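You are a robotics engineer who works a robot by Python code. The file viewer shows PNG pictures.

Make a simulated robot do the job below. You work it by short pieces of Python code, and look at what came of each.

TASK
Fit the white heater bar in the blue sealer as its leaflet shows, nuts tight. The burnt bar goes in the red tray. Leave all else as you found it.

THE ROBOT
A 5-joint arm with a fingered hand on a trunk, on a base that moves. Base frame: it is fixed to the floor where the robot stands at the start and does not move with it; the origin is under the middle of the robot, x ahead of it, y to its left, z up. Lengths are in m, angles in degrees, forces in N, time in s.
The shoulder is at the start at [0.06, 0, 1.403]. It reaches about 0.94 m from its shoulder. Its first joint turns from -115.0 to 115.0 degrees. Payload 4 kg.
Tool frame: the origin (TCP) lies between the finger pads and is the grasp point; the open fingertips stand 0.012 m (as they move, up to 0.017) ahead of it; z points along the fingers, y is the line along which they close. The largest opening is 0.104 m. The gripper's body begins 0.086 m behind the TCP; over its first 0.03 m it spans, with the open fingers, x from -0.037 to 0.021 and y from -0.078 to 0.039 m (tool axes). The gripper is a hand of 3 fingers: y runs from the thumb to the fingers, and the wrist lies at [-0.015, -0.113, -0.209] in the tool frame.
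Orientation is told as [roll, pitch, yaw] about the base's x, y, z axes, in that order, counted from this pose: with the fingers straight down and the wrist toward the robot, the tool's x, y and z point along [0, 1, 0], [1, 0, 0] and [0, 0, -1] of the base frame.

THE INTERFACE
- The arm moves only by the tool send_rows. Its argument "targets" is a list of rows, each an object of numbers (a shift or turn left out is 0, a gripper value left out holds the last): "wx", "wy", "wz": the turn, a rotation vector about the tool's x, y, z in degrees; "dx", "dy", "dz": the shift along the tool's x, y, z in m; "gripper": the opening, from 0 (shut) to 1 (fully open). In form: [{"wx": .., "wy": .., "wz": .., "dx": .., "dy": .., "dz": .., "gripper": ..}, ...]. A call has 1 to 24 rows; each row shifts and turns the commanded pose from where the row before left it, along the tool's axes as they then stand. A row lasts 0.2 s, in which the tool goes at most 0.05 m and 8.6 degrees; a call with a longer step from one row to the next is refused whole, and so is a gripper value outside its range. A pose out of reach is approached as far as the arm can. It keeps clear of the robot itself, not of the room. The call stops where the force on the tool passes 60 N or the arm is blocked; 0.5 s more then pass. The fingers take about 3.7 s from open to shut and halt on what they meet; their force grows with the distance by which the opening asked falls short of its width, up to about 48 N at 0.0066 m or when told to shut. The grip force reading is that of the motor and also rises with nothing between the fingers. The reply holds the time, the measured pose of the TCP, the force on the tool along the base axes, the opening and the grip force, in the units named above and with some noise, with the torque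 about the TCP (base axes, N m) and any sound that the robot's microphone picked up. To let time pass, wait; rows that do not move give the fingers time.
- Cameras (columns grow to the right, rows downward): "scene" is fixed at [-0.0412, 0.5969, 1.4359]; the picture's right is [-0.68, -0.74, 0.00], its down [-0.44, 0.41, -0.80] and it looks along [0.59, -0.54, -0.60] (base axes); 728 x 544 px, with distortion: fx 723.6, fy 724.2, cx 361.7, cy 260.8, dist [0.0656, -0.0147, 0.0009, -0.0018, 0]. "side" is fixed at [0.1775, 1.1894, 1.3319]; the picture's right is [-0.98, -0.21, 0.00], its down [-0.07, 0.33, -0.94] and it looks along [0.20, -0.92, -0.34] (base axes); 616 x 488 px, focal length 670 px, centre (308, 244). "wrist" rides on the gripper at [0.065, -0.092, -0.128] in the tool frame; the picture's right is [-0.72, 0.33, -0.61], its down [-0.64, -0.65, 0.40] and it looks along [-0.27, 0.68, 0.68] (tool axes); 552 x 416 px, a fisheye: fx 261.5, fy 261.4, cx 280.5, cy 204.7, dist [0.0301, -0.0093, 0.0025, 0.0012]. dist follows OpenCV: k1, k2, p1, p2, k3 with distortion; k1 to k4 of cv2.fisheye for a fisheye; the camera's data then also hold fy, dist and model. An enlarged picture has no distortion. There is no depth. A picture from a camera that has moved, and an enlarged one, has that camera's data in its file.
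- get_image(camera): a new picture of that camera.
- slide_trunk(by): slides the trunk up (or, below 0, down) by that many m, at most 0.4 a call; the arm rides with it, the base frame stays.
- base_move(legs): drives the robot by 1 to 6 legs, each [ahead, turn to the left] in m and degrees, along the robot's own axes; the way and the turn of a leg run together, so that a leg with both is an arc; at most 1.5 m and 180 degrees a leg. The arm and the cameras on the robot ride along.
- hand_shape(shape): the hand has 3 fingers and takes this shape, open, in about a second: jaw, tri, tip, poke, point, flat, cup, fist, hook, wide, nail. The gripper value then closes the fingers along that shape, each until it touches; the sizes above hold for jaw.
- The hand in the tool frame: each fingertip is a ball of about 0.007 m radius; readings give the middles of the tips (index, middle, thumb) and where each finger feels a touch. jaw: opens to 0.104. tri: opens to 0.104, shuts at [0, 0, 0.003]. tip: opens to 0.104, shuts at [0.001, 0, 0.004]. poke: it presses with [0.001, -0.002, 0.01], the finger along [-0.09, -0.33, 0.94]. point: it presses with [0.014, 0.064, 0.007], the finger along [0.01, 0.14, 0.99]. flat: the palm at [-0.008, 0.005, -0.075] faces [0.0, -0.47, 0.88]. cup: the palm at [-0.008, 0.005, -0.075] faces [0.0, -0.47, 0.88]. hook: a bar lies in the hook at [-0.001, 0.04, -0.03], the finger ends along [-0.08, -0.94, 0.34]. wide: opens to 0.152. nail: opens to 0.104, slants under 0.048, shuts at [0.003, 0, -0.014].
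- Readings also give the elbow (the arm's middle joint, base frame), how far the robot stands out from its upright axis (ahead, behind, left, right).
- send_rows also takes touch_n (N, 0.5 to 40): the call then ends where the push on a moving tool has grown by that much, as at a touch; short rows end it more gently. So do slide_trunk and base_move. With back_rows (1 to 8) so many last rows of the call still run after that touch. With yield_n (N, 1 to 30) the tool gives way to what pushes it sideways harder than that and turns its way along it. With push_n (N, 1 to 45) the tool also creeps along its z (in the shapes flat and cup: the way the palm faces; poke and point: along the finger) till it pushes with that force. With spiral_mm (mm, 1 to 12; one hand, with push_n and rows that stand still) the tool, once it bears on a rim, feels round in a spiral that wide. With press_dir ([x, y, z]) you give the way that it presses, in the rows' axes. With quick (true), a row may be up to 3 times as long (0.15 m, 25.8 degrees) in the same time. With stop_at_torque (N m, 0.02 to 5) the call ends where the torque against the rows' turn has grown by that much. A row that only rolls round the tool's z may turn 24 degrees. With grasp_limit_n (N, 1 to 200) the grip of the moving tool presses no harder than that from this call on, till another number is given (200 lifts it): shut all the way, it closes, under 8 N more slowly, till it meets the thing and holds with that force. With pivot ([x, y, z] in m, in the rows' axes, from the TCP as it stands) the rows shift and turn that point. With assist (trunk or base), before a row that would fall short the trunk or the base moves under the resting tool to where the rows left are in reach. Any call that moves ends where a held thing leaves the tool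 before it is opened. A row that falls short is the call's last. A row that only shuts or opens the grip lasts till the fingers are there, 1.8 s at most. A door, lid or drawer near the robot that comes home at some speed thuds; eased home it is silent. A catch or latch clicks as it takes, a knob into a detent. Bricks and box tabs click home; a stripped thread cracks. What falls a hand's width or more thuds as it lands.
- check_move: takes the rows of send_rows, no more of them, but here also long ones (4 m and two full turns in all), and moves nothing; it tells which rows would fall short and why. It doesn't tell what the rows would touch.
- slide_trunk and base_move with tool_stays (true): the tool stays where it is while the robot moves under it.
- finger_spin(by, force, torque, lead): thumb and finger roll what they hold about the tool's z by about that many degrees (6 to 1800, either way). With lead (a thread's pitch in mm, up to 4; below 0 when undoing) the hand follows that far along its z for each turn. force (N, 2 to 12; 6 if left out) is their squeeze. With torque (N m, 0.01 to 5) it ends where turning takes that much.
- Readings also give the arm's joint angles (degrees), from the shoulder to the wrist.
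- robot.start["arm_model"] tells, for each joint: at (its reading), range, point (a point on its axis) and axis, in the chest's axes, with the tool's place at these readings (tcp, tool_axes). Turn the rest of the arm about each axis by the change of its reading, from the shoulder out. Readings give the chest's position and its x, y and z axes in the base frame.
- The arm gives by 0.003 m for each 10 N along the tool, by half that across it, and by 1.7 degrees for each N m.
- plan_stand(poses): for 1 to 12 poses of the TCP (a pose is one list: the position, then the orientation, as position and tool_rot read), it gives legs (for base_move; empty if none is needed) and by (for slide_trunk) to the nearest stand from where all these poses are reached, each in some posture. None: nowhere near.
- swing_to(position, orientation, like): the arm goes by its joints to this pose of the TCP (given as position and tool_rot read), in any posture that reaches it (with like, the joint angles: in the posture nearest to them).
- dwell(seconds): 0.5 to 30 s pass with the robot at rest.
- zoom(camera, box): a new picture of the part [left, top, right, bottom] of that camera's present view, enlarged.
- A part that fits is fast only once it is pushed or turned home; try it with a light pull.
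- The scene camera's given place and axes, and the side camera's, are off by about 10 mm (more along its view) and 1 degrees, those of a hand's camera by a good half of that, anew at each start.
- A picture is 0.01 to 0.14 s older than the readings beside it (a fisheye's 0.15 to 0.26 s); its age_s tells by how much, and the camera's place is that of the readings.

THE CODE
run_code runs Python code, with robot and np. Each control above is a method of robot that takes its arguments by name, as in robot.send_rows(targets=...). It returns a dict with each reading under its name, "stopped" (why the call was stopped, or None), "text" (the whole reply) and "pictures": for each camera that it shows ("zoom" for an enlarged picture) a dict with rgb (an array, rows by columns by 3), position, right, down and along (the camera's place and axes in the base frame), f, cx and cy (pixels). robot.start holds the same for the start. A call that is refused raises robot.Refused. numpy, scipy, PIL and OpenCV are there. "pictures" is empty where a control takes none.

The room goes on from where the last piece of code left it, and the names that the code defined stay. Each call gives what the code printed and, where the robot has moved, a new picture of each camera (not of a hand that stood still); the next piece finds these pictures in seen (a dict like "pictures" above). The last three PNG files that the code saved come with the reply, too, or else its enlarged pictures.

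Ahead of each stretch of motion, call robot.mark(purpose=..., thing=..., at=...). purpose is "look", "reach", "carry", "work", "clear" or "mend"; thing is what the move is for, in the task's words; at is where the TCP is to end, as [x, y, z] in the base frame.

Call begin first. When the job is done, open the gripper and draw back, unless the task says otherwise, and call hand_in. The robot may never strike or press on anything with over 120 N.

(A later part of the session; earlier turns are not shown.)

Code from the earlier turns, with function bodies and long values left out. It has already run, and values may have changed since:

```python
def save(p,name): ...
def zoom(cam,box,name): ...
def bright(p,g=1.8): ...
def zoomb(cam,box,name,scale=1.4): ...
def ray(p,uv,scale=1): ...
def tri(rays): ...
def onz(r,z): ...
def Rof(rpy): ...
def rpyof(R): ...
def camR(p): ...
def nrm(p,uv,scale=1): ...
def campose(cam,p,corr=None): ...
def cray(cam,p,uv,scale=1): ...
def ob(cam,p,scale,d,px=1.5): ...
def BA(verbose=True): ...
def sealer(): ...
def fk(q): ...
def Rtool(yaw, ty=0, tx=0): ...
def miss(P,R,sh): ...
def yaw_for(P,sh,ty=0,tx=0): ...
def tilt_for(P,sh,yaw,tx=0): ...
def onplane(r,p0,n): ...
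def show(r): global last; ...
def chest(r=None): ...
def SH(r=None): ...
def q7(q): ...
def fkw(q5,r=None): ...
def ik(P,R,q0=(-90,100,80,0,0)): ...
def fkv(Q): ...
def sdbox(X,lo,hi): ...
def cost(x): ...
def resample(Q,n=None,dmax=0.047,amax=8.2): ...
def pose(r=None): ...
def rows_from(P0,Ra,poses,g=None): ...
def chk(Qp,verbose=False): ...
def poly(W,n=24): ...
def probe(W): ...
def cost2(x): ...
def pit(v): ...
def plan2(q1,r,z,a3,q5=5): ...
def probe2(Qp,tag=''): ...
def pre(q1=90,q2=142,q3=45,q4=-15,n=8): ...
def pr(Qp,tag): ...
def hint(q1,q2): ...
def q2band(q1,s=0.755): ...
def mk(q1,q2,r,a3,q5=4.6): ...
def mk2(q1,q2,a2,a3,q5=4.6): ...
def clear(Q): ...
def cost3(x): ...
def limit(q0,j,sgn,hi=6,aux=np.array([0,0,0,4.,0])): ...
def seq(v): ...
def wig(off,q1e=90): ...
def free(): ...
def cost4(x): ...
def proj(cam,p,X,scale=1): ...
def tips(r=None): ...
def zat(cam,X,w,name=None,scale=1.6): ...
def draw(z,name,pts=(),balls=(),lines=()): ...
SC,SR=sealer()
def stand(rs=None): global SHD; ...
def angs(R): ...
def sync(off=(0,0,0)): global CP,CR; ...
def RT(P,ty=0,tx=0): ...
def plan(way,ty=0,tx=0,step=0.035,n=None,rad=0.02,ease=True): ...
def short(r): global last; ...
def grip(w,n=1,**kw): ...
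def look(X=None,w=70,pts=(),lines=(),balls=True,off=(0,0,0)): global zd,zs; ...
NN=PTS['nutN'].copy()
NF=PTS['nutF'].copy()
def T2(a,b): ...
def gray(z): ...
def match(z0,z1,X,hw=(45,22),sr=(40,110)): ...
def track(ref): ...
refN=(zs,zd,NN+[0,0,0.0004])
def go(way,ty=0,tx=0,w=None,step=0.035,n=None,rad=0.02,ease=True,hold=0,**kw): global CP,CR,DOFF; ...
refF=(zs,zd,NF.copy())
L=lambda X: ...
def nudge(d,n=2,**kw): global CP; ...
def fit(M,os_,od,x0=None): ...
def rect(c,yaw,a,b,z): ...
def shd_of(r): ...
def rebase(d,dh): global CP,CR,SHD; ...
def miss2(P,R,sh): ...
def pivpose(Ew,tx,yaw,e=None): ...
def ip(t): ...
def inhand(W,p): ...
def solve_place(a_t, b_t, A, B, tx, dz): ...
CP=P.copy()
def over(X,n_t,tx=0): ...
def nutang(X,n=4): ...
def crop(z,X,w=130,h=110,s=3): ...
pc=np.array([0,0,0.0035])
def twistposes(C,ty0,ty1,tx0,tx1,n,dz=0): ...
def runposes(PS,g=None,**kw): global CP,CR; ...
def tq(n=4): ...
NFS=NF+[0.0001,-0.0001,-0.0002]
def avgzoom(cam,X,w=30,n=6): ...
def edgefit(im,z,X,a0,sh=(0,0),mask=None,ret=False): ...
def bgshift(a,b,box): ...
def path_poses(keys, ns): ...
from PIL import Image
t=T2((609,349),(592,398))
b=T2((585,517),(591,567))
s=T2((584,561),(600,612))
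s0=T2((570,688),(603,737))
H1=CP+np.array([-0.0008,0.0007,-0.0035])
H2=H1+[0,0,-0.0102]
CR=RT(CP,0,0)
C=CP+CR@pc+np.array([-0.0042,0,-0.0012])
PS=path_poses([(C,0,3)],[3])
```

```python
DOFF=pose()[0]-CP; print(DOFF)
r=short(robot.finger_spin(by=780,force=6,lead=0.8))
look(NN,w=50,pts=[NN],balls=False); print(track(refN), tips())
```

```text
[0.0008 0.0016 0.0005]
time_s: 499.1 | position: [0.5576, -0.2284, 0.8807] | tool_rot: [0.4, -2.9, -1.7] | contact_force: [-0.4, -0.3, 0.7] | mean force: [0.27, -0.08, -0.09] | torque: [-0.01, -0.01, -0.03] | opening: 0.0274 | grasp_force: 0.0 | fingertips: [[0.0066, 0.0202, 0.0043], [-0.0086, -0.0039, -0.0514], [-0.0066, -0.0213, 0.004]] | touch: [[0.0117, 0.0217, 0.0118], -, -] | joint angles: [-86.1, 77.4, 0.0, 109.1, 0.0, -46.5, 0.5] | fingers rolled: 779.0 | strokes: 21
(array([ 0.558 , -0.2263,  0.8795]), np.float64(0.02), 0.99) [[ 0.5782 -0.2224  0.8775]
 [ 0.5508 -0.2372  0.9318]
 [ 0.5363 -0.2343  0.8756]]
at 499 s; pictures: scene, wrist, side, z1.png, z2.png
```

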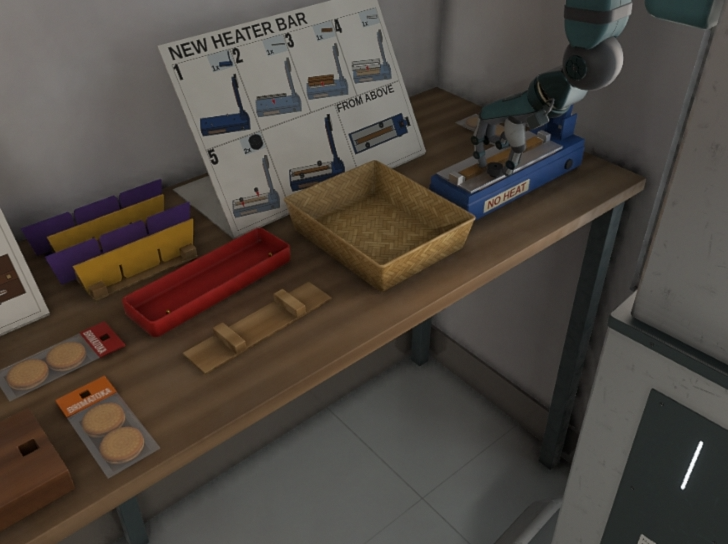

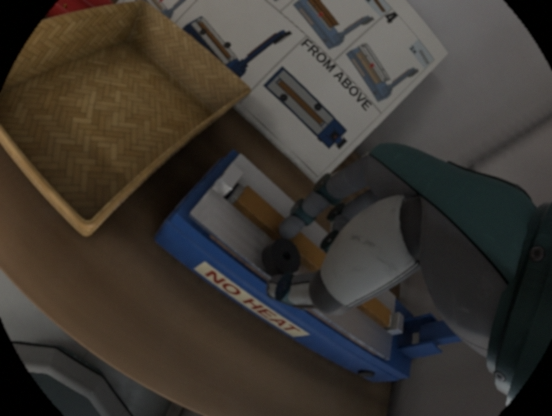

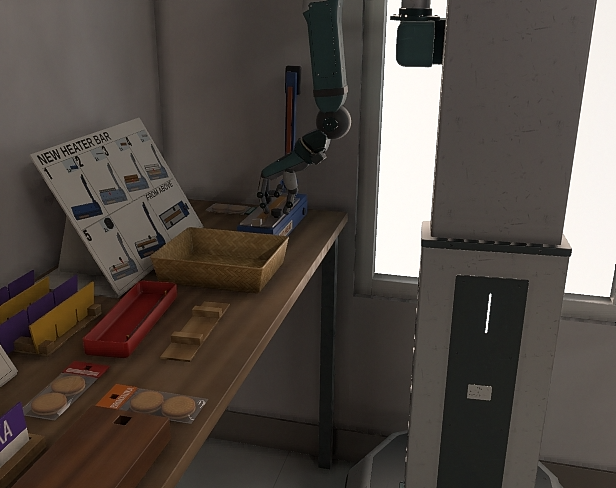

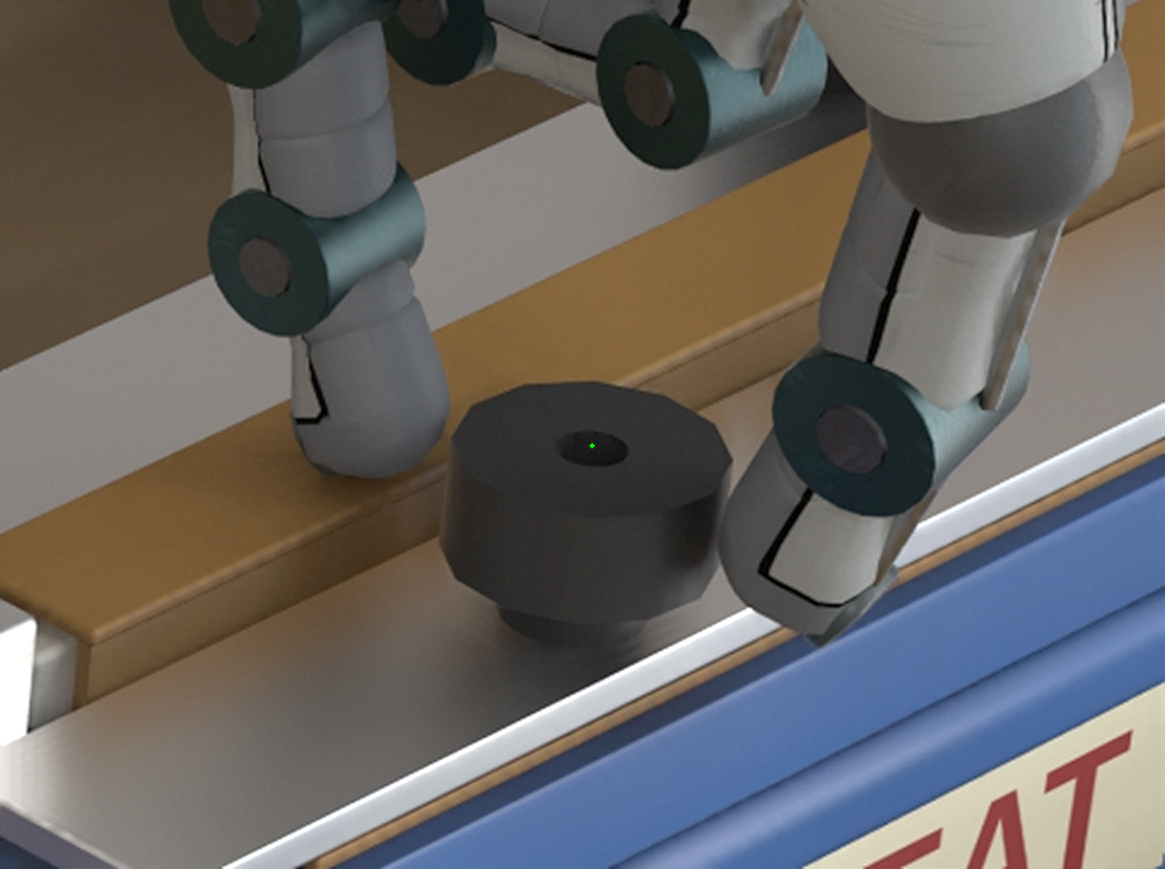

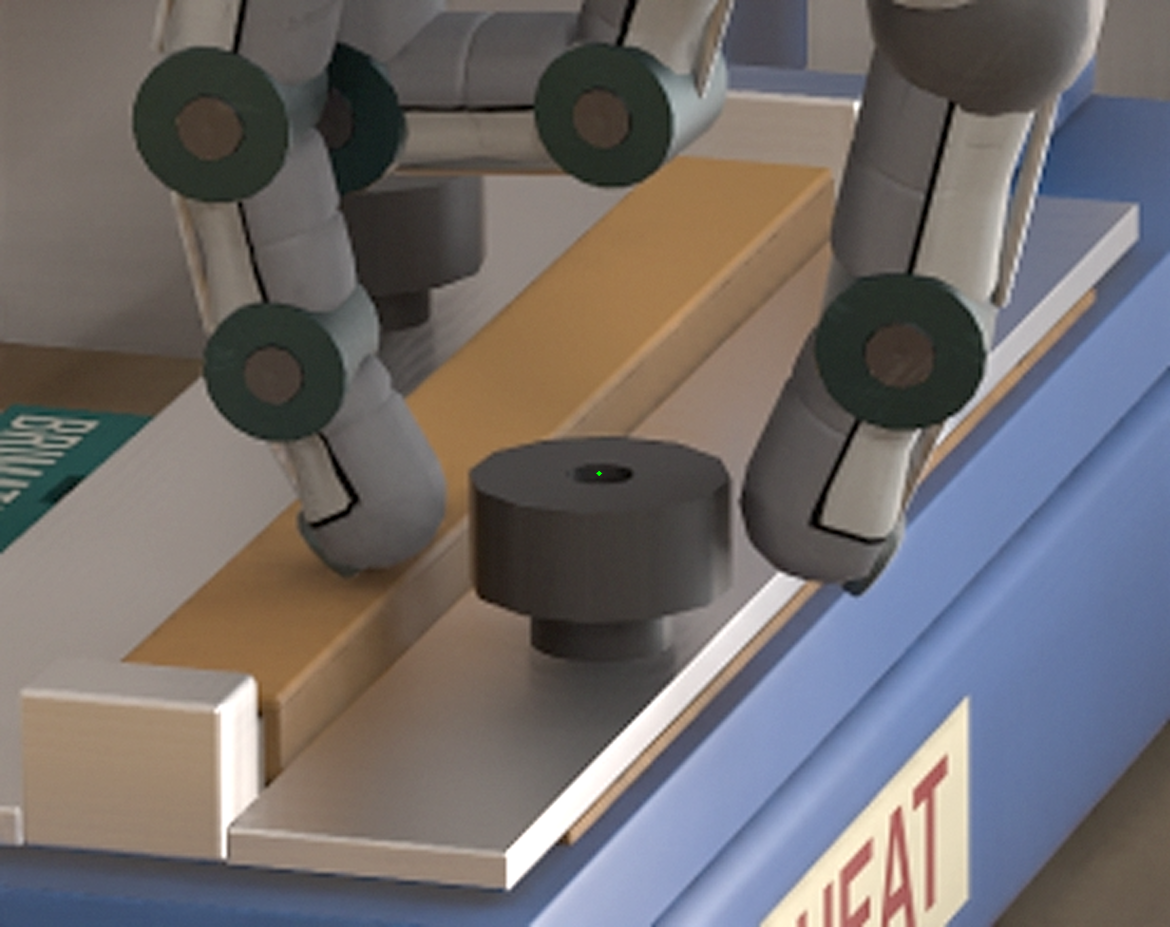

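```python
NNS=np.array([0.5580,-0.2263,0.8795])
print('angle before',nutang(NNS)[:2])
r=short(robot.finger_spin(by=60,force=12))
print('angle after',nutang(NNS)[:2])
look(NN,w=50,pts=[NN],balls=False); print(track(refN), tips())
```

```text
angle before (9, 0.105)
time_s: 506.1 | position: [0.5576, -0.2286, 0.8805] | tool_rot: [0.4, -2.9, -1.7] | contact_force: [0.4, -0.3, 2.2] | mean force: [0.45, -0.1, 2.31] | torque: [0.01, -0.05, -0.02] | opening: 0.0304 | grasp_force: 0.1 | fingertips: [[0.0061, 0.0204, 0.0046], [-0.0093, -0.0034, -0.0488], [-0.0052, -0.0223, 0.0026]] | touch: [[0.0098, 0.021, 0.0125], -, -] | joint angles: [-86.0, 77.4, 0.0, 109.1, 0.0, -46.5, 0.5] | fingers rolled: 49.0 | strokes: 2 | stopped: it turns too hard, or the strokes slip, at about 0.24 N m
angle after (27, 0.119)
(array([ 0.558 , -0.2262,  0.8795]), np.float64(0.02), 0.99) [[ 0.5784 -0.2231  0.877 ]
 [ 0.5515 -0.2381  0.929 ]
 [ 0.5353 -0.2331  0.8767]]
at 506 s; pictures: scene, wrist, side, z1.png, z2.png
```

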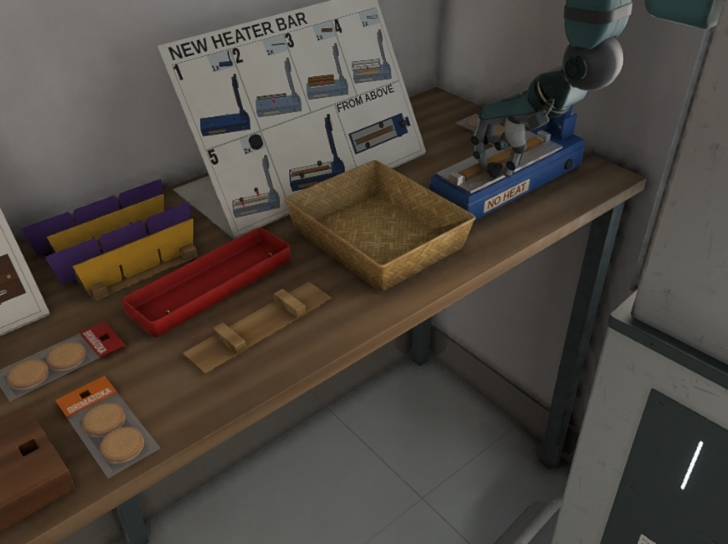

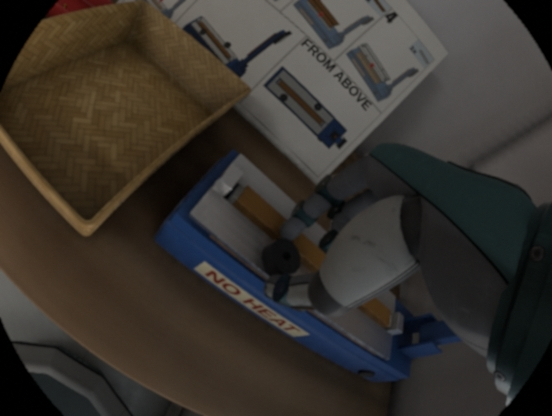

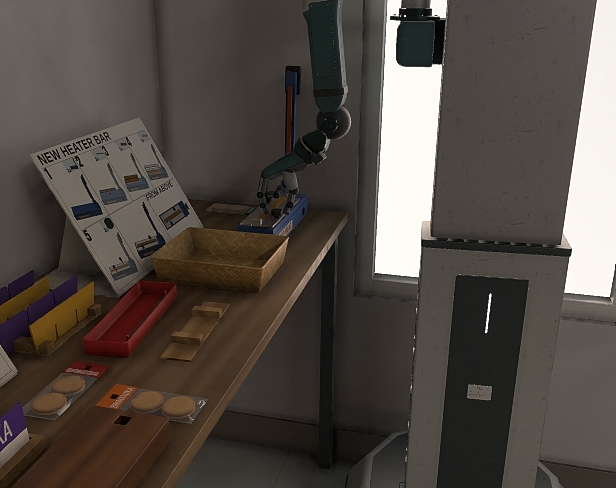

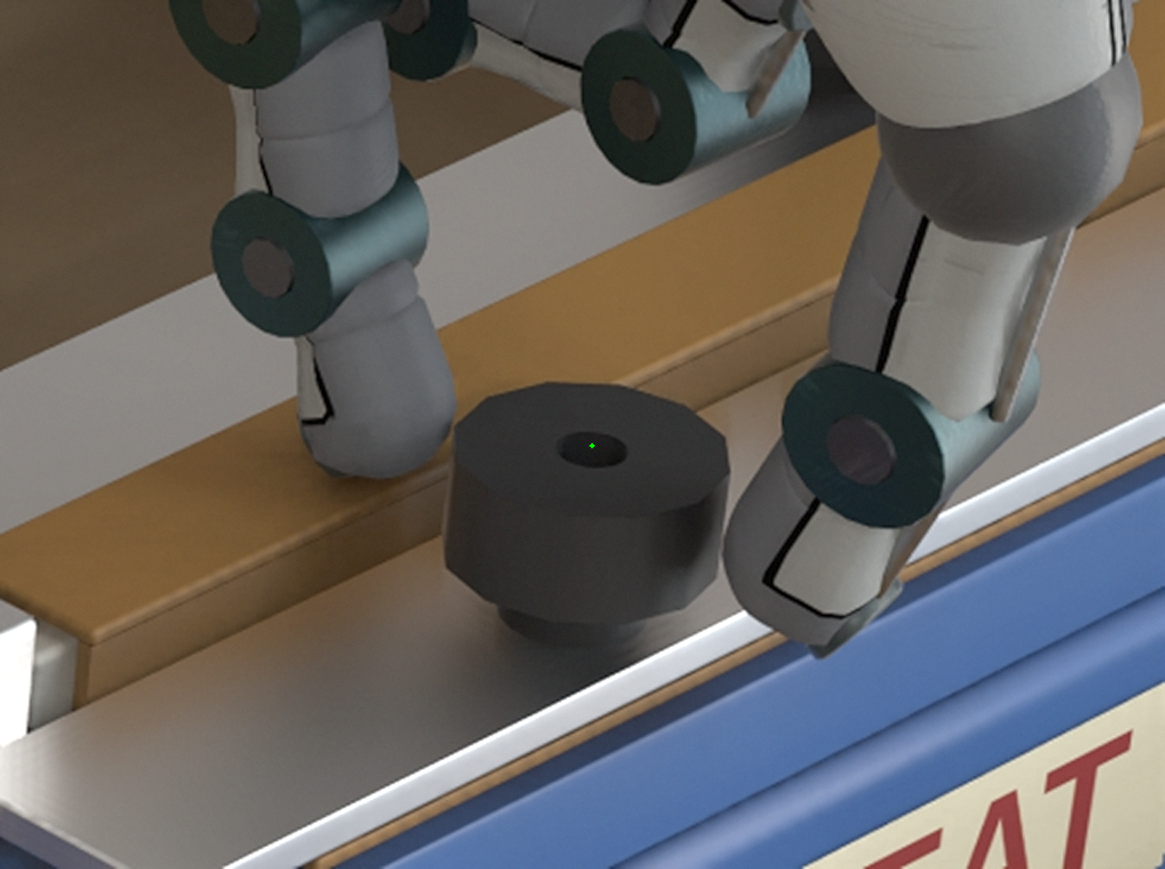

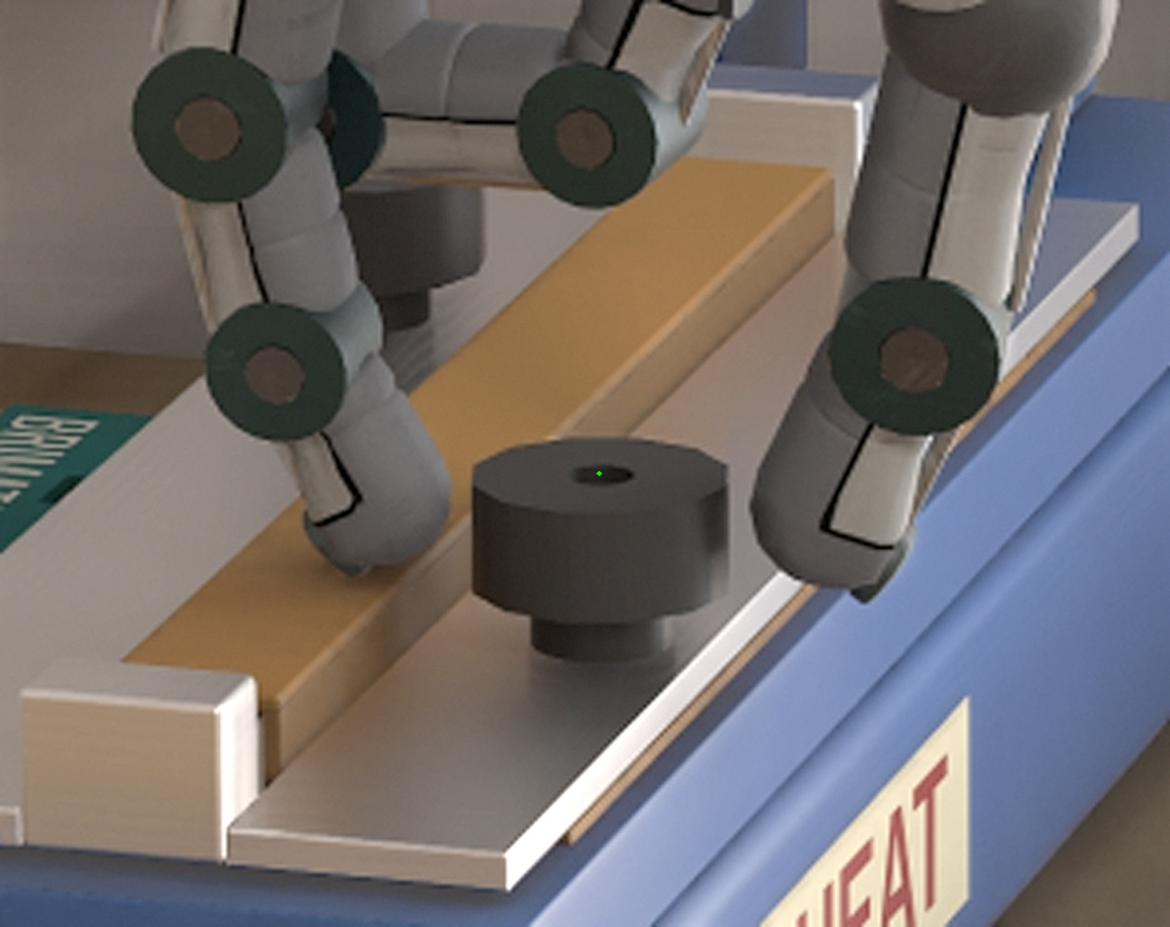

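```python
sync(-DOFF); CR=RT(CP,0,3)
C=CP+CR@pc+np.array([0,0.0003,0.0003])
PS=path_poses([(C,14,7)],[6])
robot.mark(purpose='work',thing='near black thumb nut',at=[float(v) for v in PS[-1][0]])
r=runposes(PS,g=0.034)
print(tips(), (tips()[0]+tips()[2])/2-NNS)
look(NN,w=50,pts=[NNS],off=(0.0012,0.0015,-0.001))
```

```text
time_s: 507.8 | position: [0.556, -0.2276, 0.8817] | tool_rot: [-13.8, -7.0, 15.9] | contact_force: [0.4, -0.4, 0.5] | torque: [0.01, 0.02, -0.01] | opening: 0.0356 | grasp_force: 0.0 | fingertips: [[0.0006, 0.0244, 0.0043], [-0.0093, -0.0038, -0.048], [0.0, -0.0254, 0.0025]] | joint angles: [-87.8, 79.4, 0.0, 110.2, 0.0, -55.5, -19.2]
[[ 0.5799 -0.2212  0.8804]
 [ 0.546  -0.2279  0.9297]
 [ 0.5322 -0.235   0.8762]] [-0.0019 -0.0018 -0.0012]
at 508 s; pictures: scene, wrist, side, z1.png, z2.png
```

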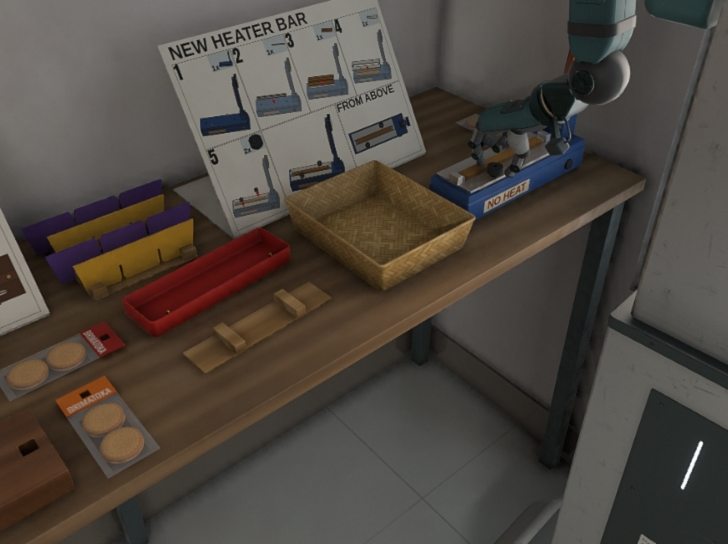

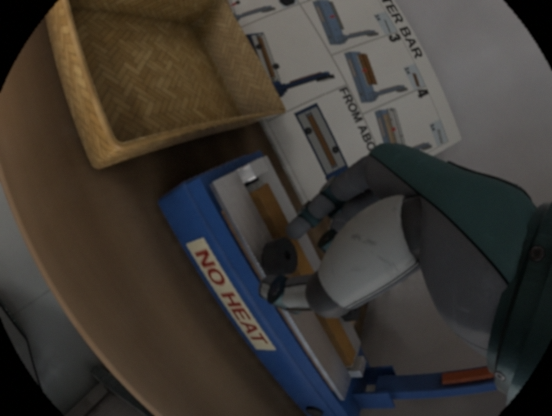

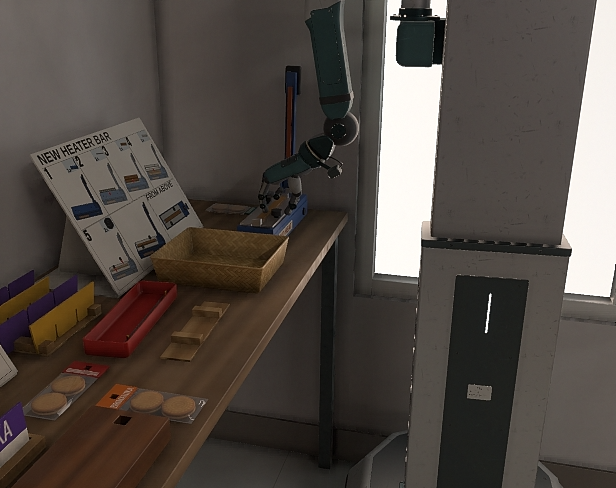

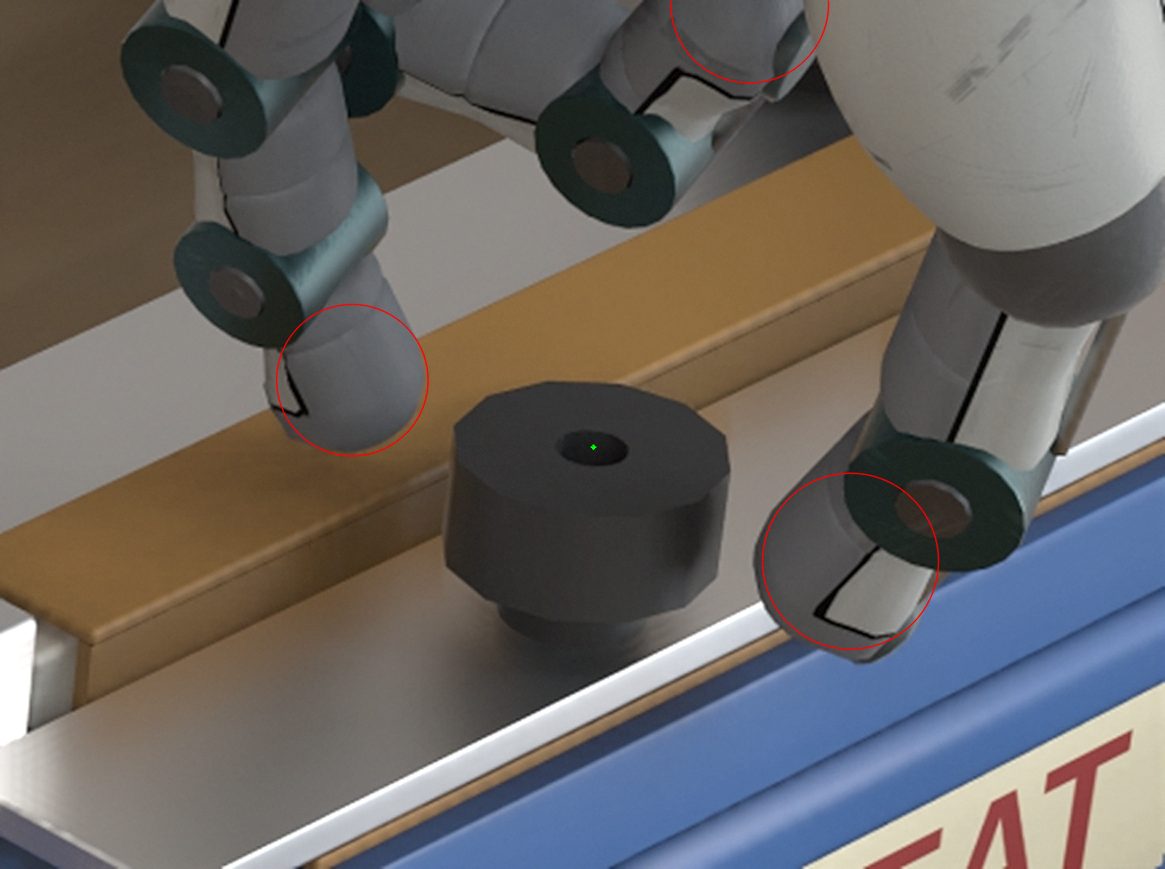

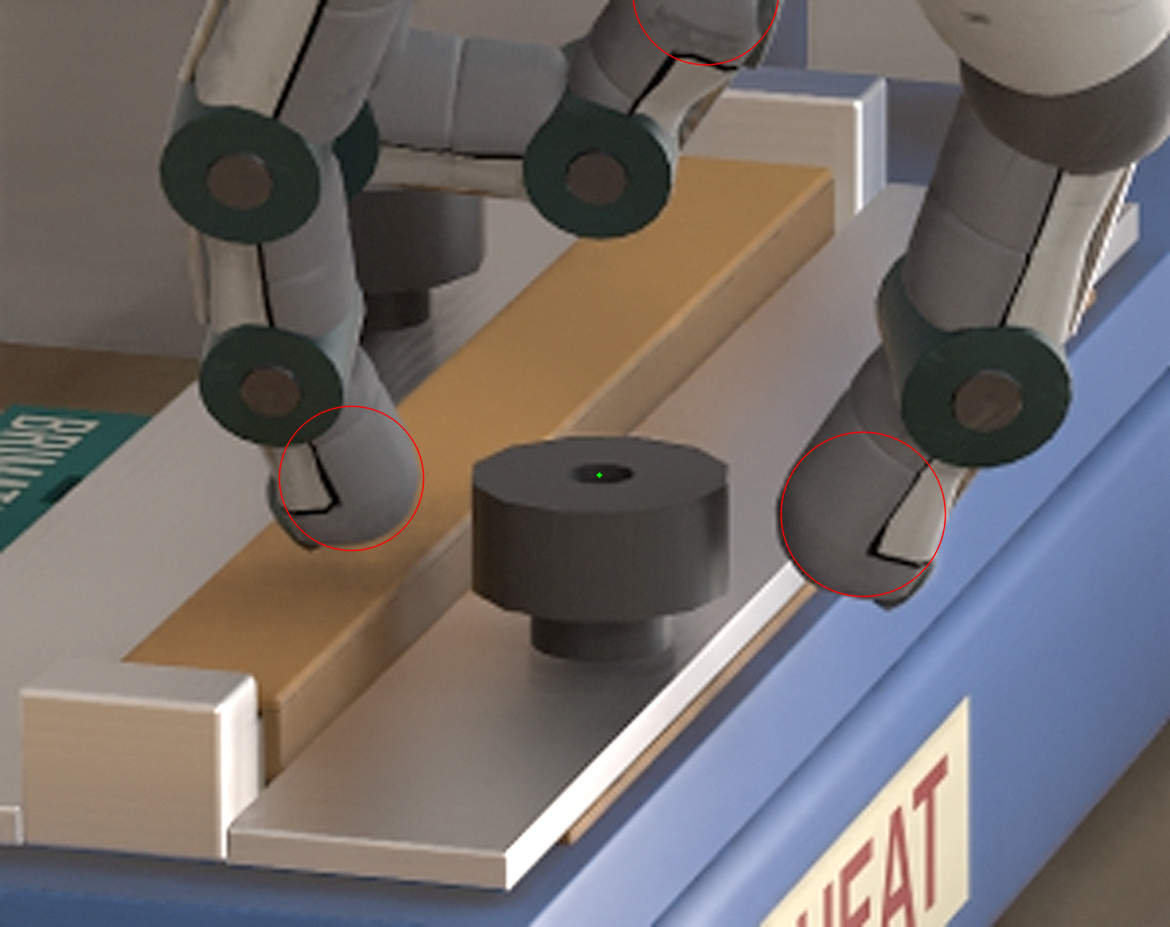

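```python
r=nudge(np.array([0.0003,0,-0.0015]),n=1)
r=grip(0.0,grasp_limit_n=25)
print(tips())
C=CP+CR@pc; CN=C.copy()
PS=twistposes(C,14,0,7,7,8,dz=0)
r=runposes(PS,stop_at_torque=0.32)
print(tips(),r['stopped'], r['torque'][2]-np.cross(CN-CP,r['contact_force'])[2])
print('angle',nutang(NNS)[:2])
look(NN,w=50,pts=[NNS],balls=False)
```

```text
time_s: 508.3 | position: [0.5566, -0.2262, 0.8807] | tool_rot: [-13.8, -7.0, 15.7] | contact_force: [-0.3, 0.0, 0.6] | torque: [0.02, -0.01, 0.01] | opening: 0.0356 | grasp_force: 0.1 | fingertips: [[0.0006, 0.0244, 0.0043], [-0.0093, -0.0038, -0.048], [0.0, -0.0254, 0.0025]] | joint angles: [-87.8, 79.7, 0.0, 110.0, 0.0, -55.4, -19.2]
time_s: 510.0 | position: [0.5576, -0.2267, 0.8806] | tool_rot: [-13.8, -7.0, 15.7] | contact_force: [0.3, -0.6, 2.9] | mean force: [0.45, -0.25, 2.26] | torque: [0.02, 0.01, -0.08] | opening: 0.0169 | grasp_force: 24.6 | fingertips: [[0.0011, 0.0152, 0.0039], [-0.0092, -0.0032, -0.0535], [0.0007, -0.0176, 0.0033]] | touch: [[0.0005, 0.0124, 0.0038], -, [0.0002, -0.0133, 0.0032]] | joint angles: [-87.7, 79.6, 0.0, 110.0, 0.0, -55.4, -19.1]
[[ 0.5726 -0.2224  0.8784]
 [ 0.5472 -0.2257  0.934 ]
 [ 0.5412 -0.2314  0.8751]]
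time_s: 512.1 | position: [0.5574, -0.2257, 0.8802] | tool_rot: [0.1, -6.9, -1.3] | contact_force: [0.9, 1.4, 3.5] | torque: [0.01, -0.03, 0.27] | opening: 0.0157 | grasp_force: 24.8 | fingertips: [[0.0011, 0.0152, 0.0039], [-0.0084, -0.0015, -0.0593], [-0.0036, -0.0167, 0.0024]] | touch: [[0.0016, 0.0118, 0.0053], -, [-0.0029, -0.0132, 0.0027]] | joint angles: [-86.3, 79.1, 0.0, 109.7, 0.0, -52.8, 0.4]
[[ 0.573  -0.2249  0.8782]
 [ 0.5486 -0.234   0.9389]
 [ 0.541  -0.2289  0.8758]] None 0.26939313587386443
angle (27, 0.085)
at 512 s; pictures: scene, wrist, side, z1.png, z2.png
```

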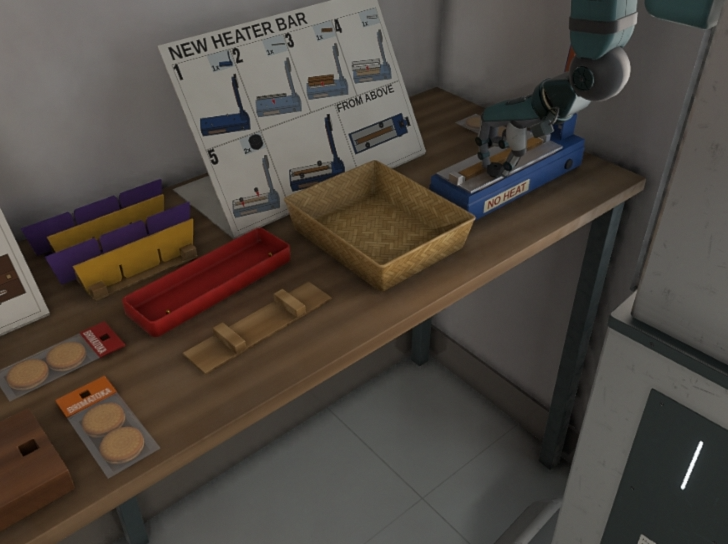

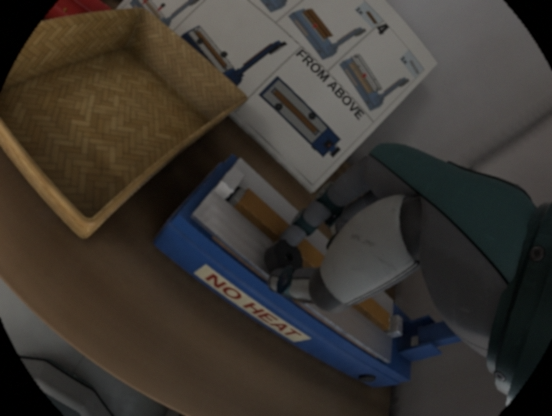

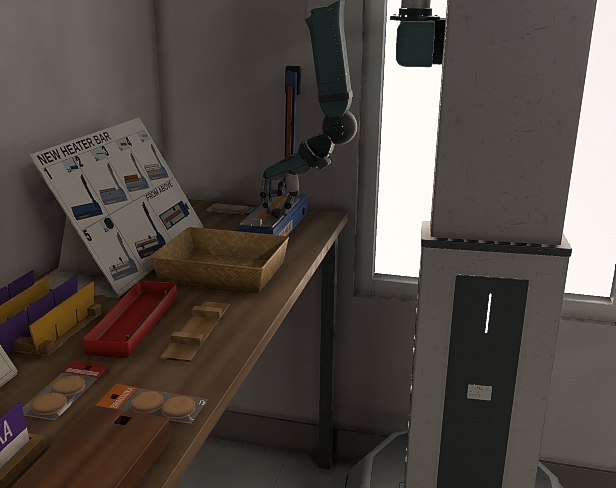

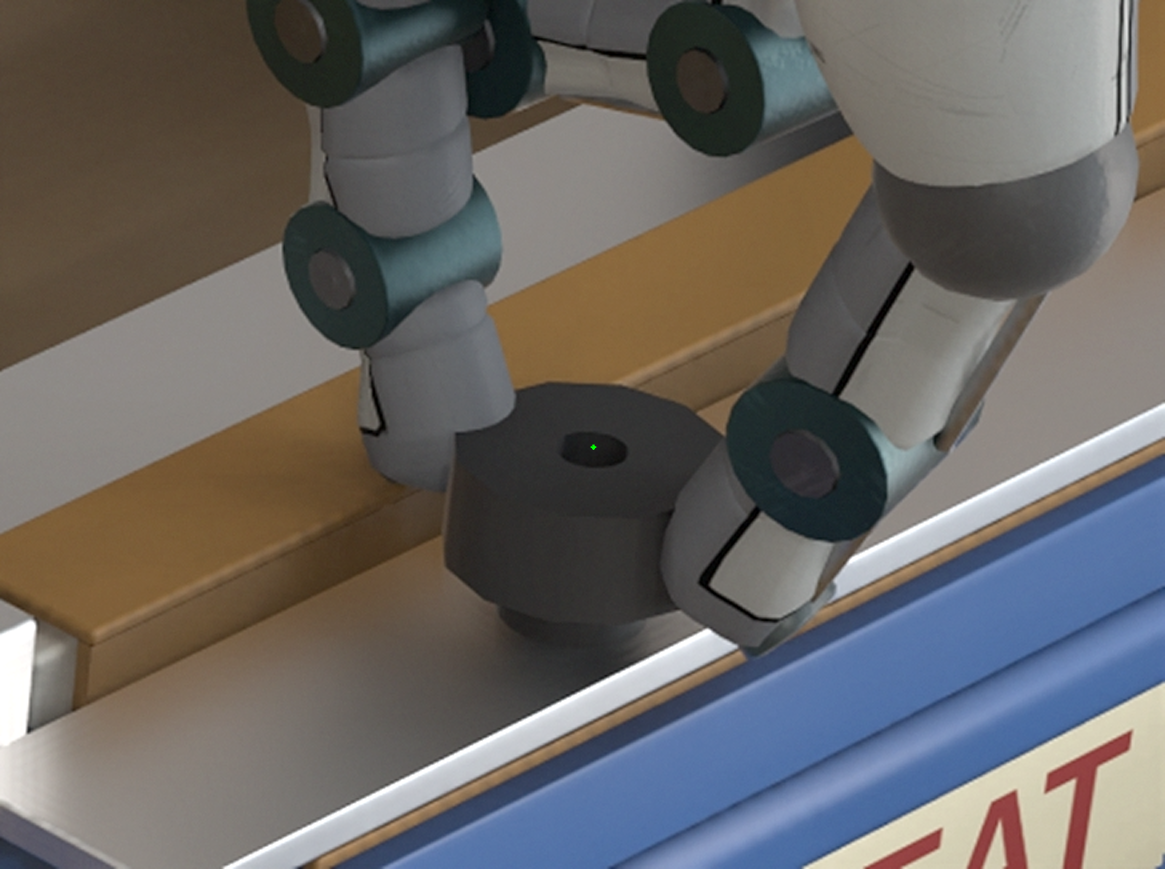

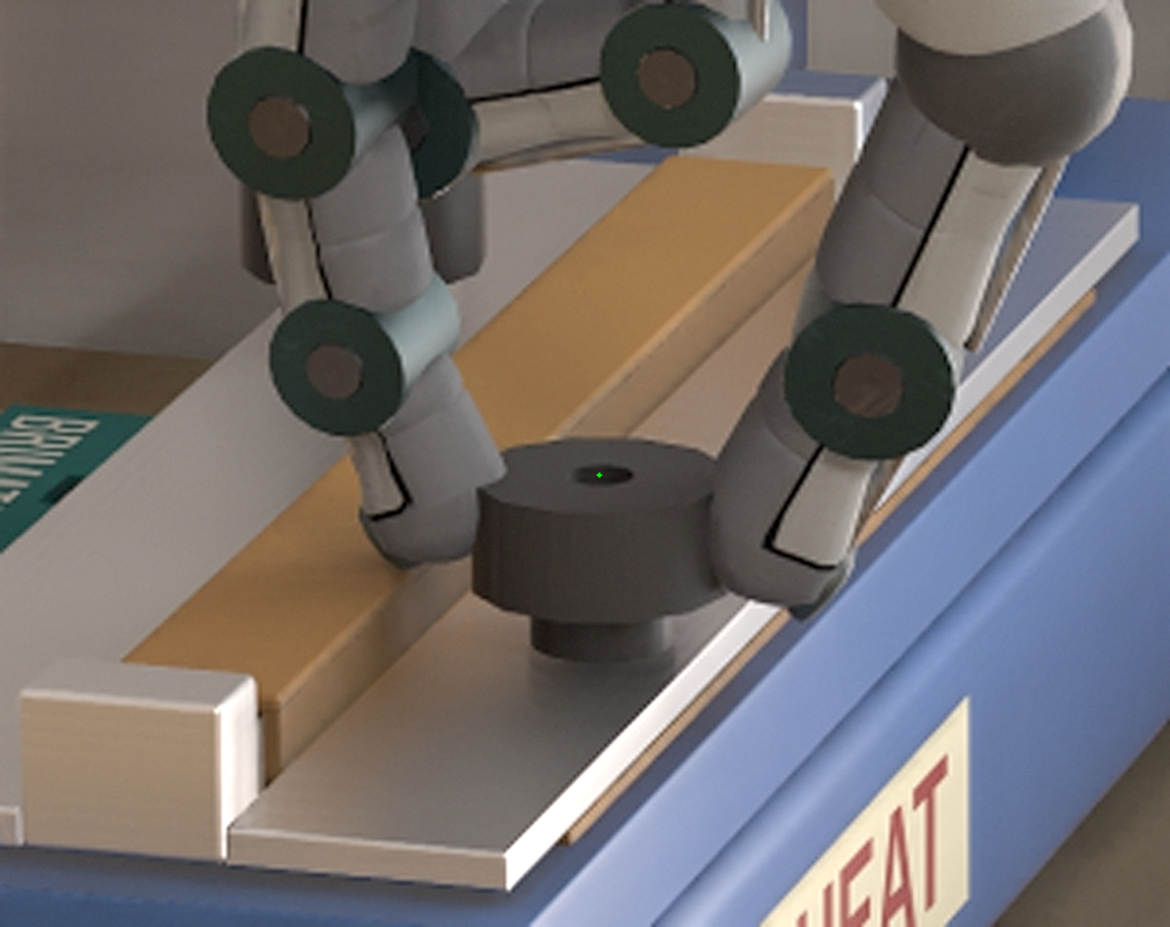

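```python
E=np.array([0.46,-0.225,1.01])
robot.mark(purpose='clear',thing='near black thumb nut',at=[float(v) for v in E])
PS=plan([np.r_[CP[:2],0.93],E],0,7,0.035,11,0.03,True)
print(robot.check_move(targets=rows_from(CP,CR,PS,None))['text'][:400])
r=grip(0.036,grasp_limit_n=8)
r=go([np.r_[CP[:2],0.93],E],ty=0,tx=7,n=11,rad=0.03,w=0.09)
print('angles',nutang(NNS)[:2],nutang(NFS)[:2])
look(NN,w=50,balls=False); print(track(refN))
look(NF,w=50,balls=False); print(track(refF))
look(SC,w=110,balls=False)
```

```text
would fall short: row 10, 11 (row 10: the arm would meet the robot's body; short by 0.01 m and 0.0 degrees; the last pose is in reach with the trunk moved by 0.05 m; with assist the robot looks for a place from which the rows are in reach)
fingertips at the last pose, as now bent (base frame): [[0.475, -0.222, 1.01], [0.451, -0.23, 1.07], [0.443, -0.226, 1.008]]
time_s: 514.2 | position: [0.5578, -0.2252, 0.8797] | tool_rot: [0.2, -6.8, -1.1] | contact_force: [0.1, 0.4, 0.1] | mean force: [-0.03, -1.98, 0.49] | torque: [0.02, 0.01, -0.03] | opening: 0.037 | grasp_force: 0.1 | fingertips: [[0.0001, 0.0265, 0.0041], [-0.009, -0.0045, -0.0478], [-0.0016, -0.0265, 0.003]] | joint angles: [-86.4, 79.1, 0.0, 109.7, 0.0, -52.6, 0.3]
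time_s: 516.6 | position: [0.475, -0.2238, 1.0011] | tool_rot: [0.3, -6.8, -1.4] | contact_force: [-0.6, -0.9, 0.3] | torque: [-0.01, -0.03, -0.01] | opening: 0.0909 | grasp_force: 0.0 | fingertips: [[0.0003, 0.0522, 0.0039], [-0.009, -0.0045, -0.0478], [0.0008, -0.0528, 0.0029]] | joint angles: [-86.4, 59.4, 0.0, 138.3, 0.0, -61.6, 0.6] | out of reach, approached as far as the arm can: row 10 (row 10: the arm would meet the robot's body; short by 0.01 m and 0.0 degrees)
  (synced) None [ 0.4742 -0.2254  1.0006]
angles (27, 0.118) (23, 0.065)
(array([ 0.5581, -0.2264,  0.8795]), np.float64(0.01), 0.98)
(array([ 0.6101, -0.3275,  0.8797]), np.float64(0.03), 0.99)
at 517 s; pictures: scene, wrist, side, z1.png, z2.png
```

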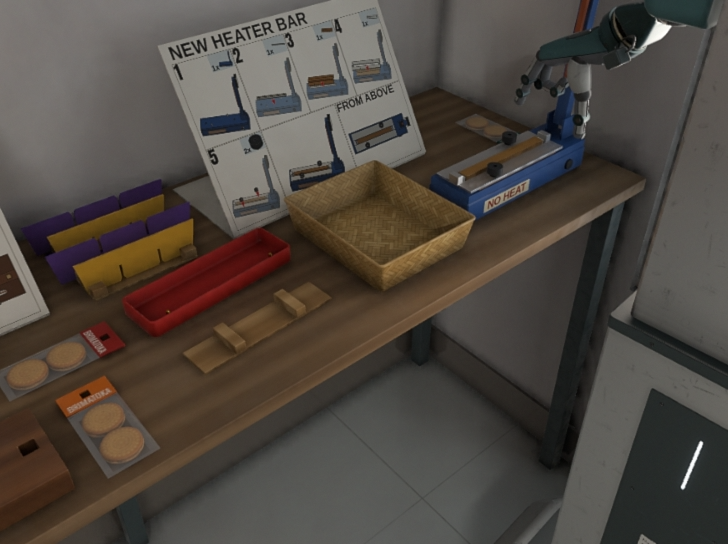

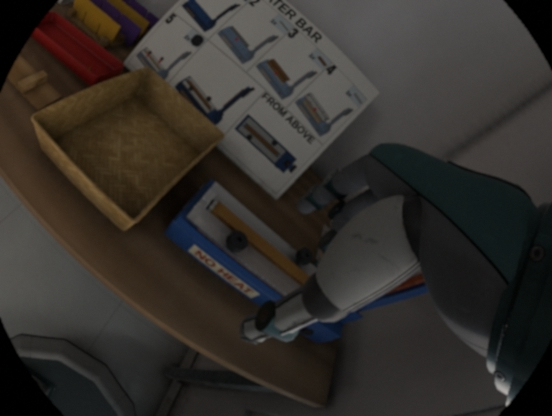

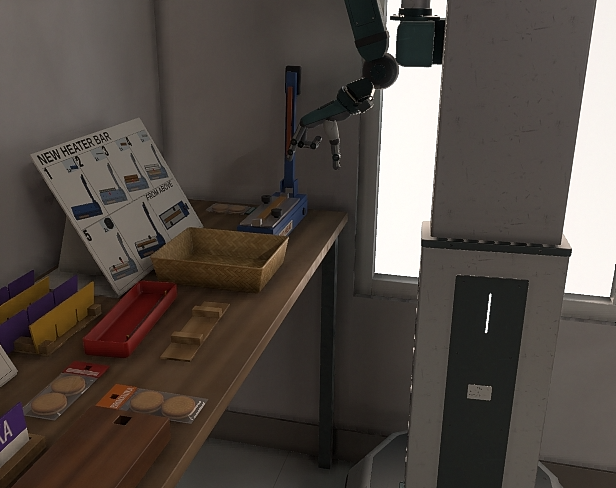

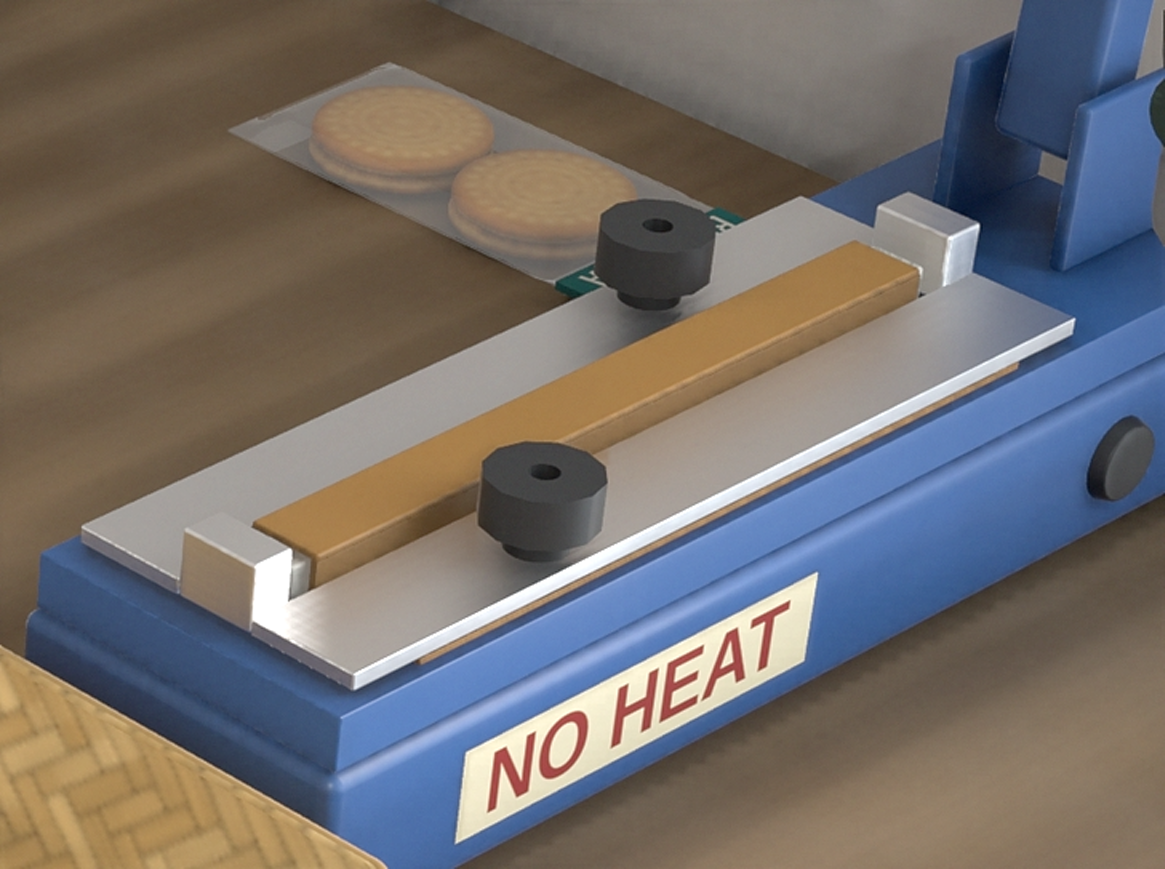

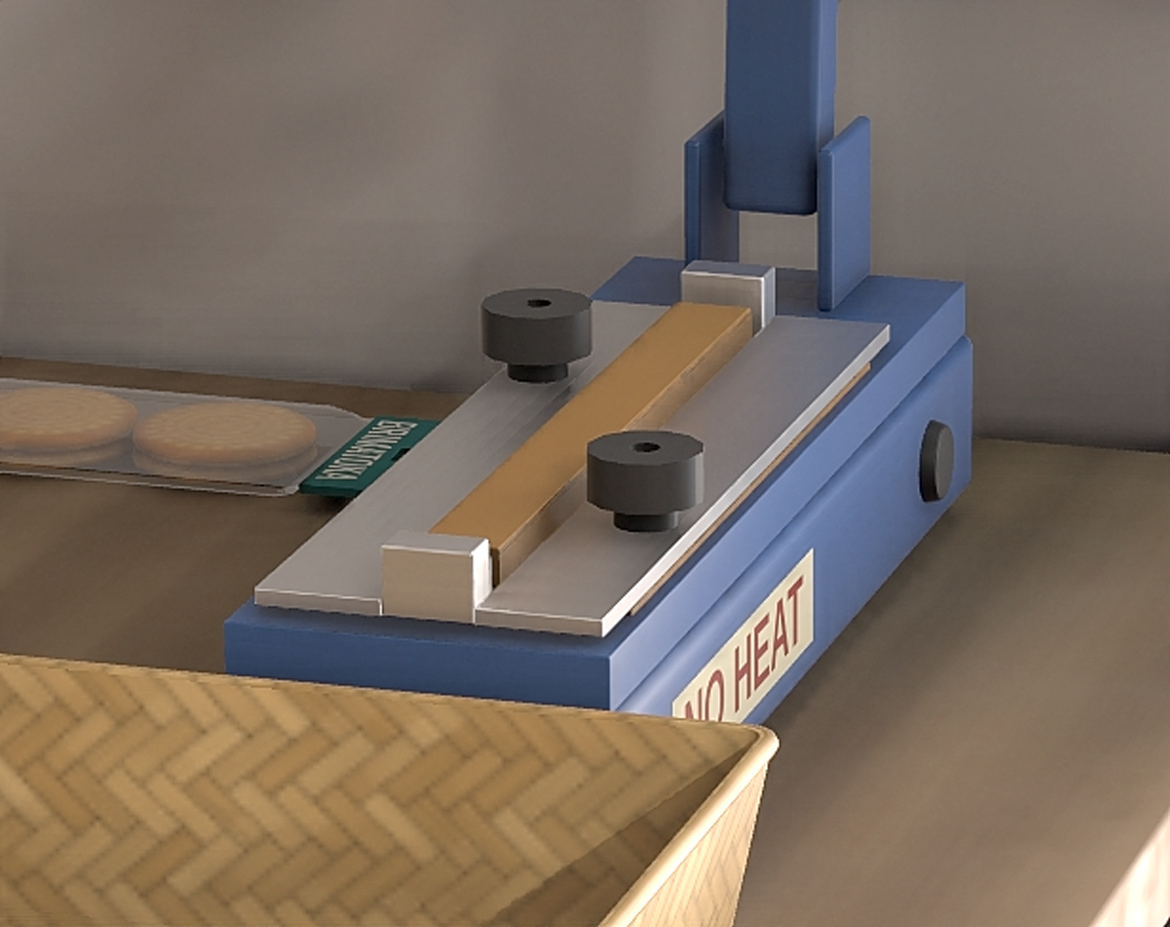

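```python
p0=robot.start['pictures']['scene']['rgb']; p1=robot.get_image(camera='scene')['pictures']['scene']['rgb']
Image.fromarray(np.hstack([p0,p1])).save('c1.png')
z=robot.zoom(camera='scene',box=[110,215,340,385])['pictures']['zoom']; Image.fromarray(bright(z).astype(np.uint8)).save('c2.png')
z=robot.zoom(camera='scene',box=[150,0,450,235])['pictures']['zoom']; im=Image.fromarray(bright(z).astype(np.uint8)); im.resize((im.width*3//2,im.height*3//2),Image.LANCZOS).save('c3.png')
```

```text
at 517 s; pictures: c1.png, c2.png, c3.png
```

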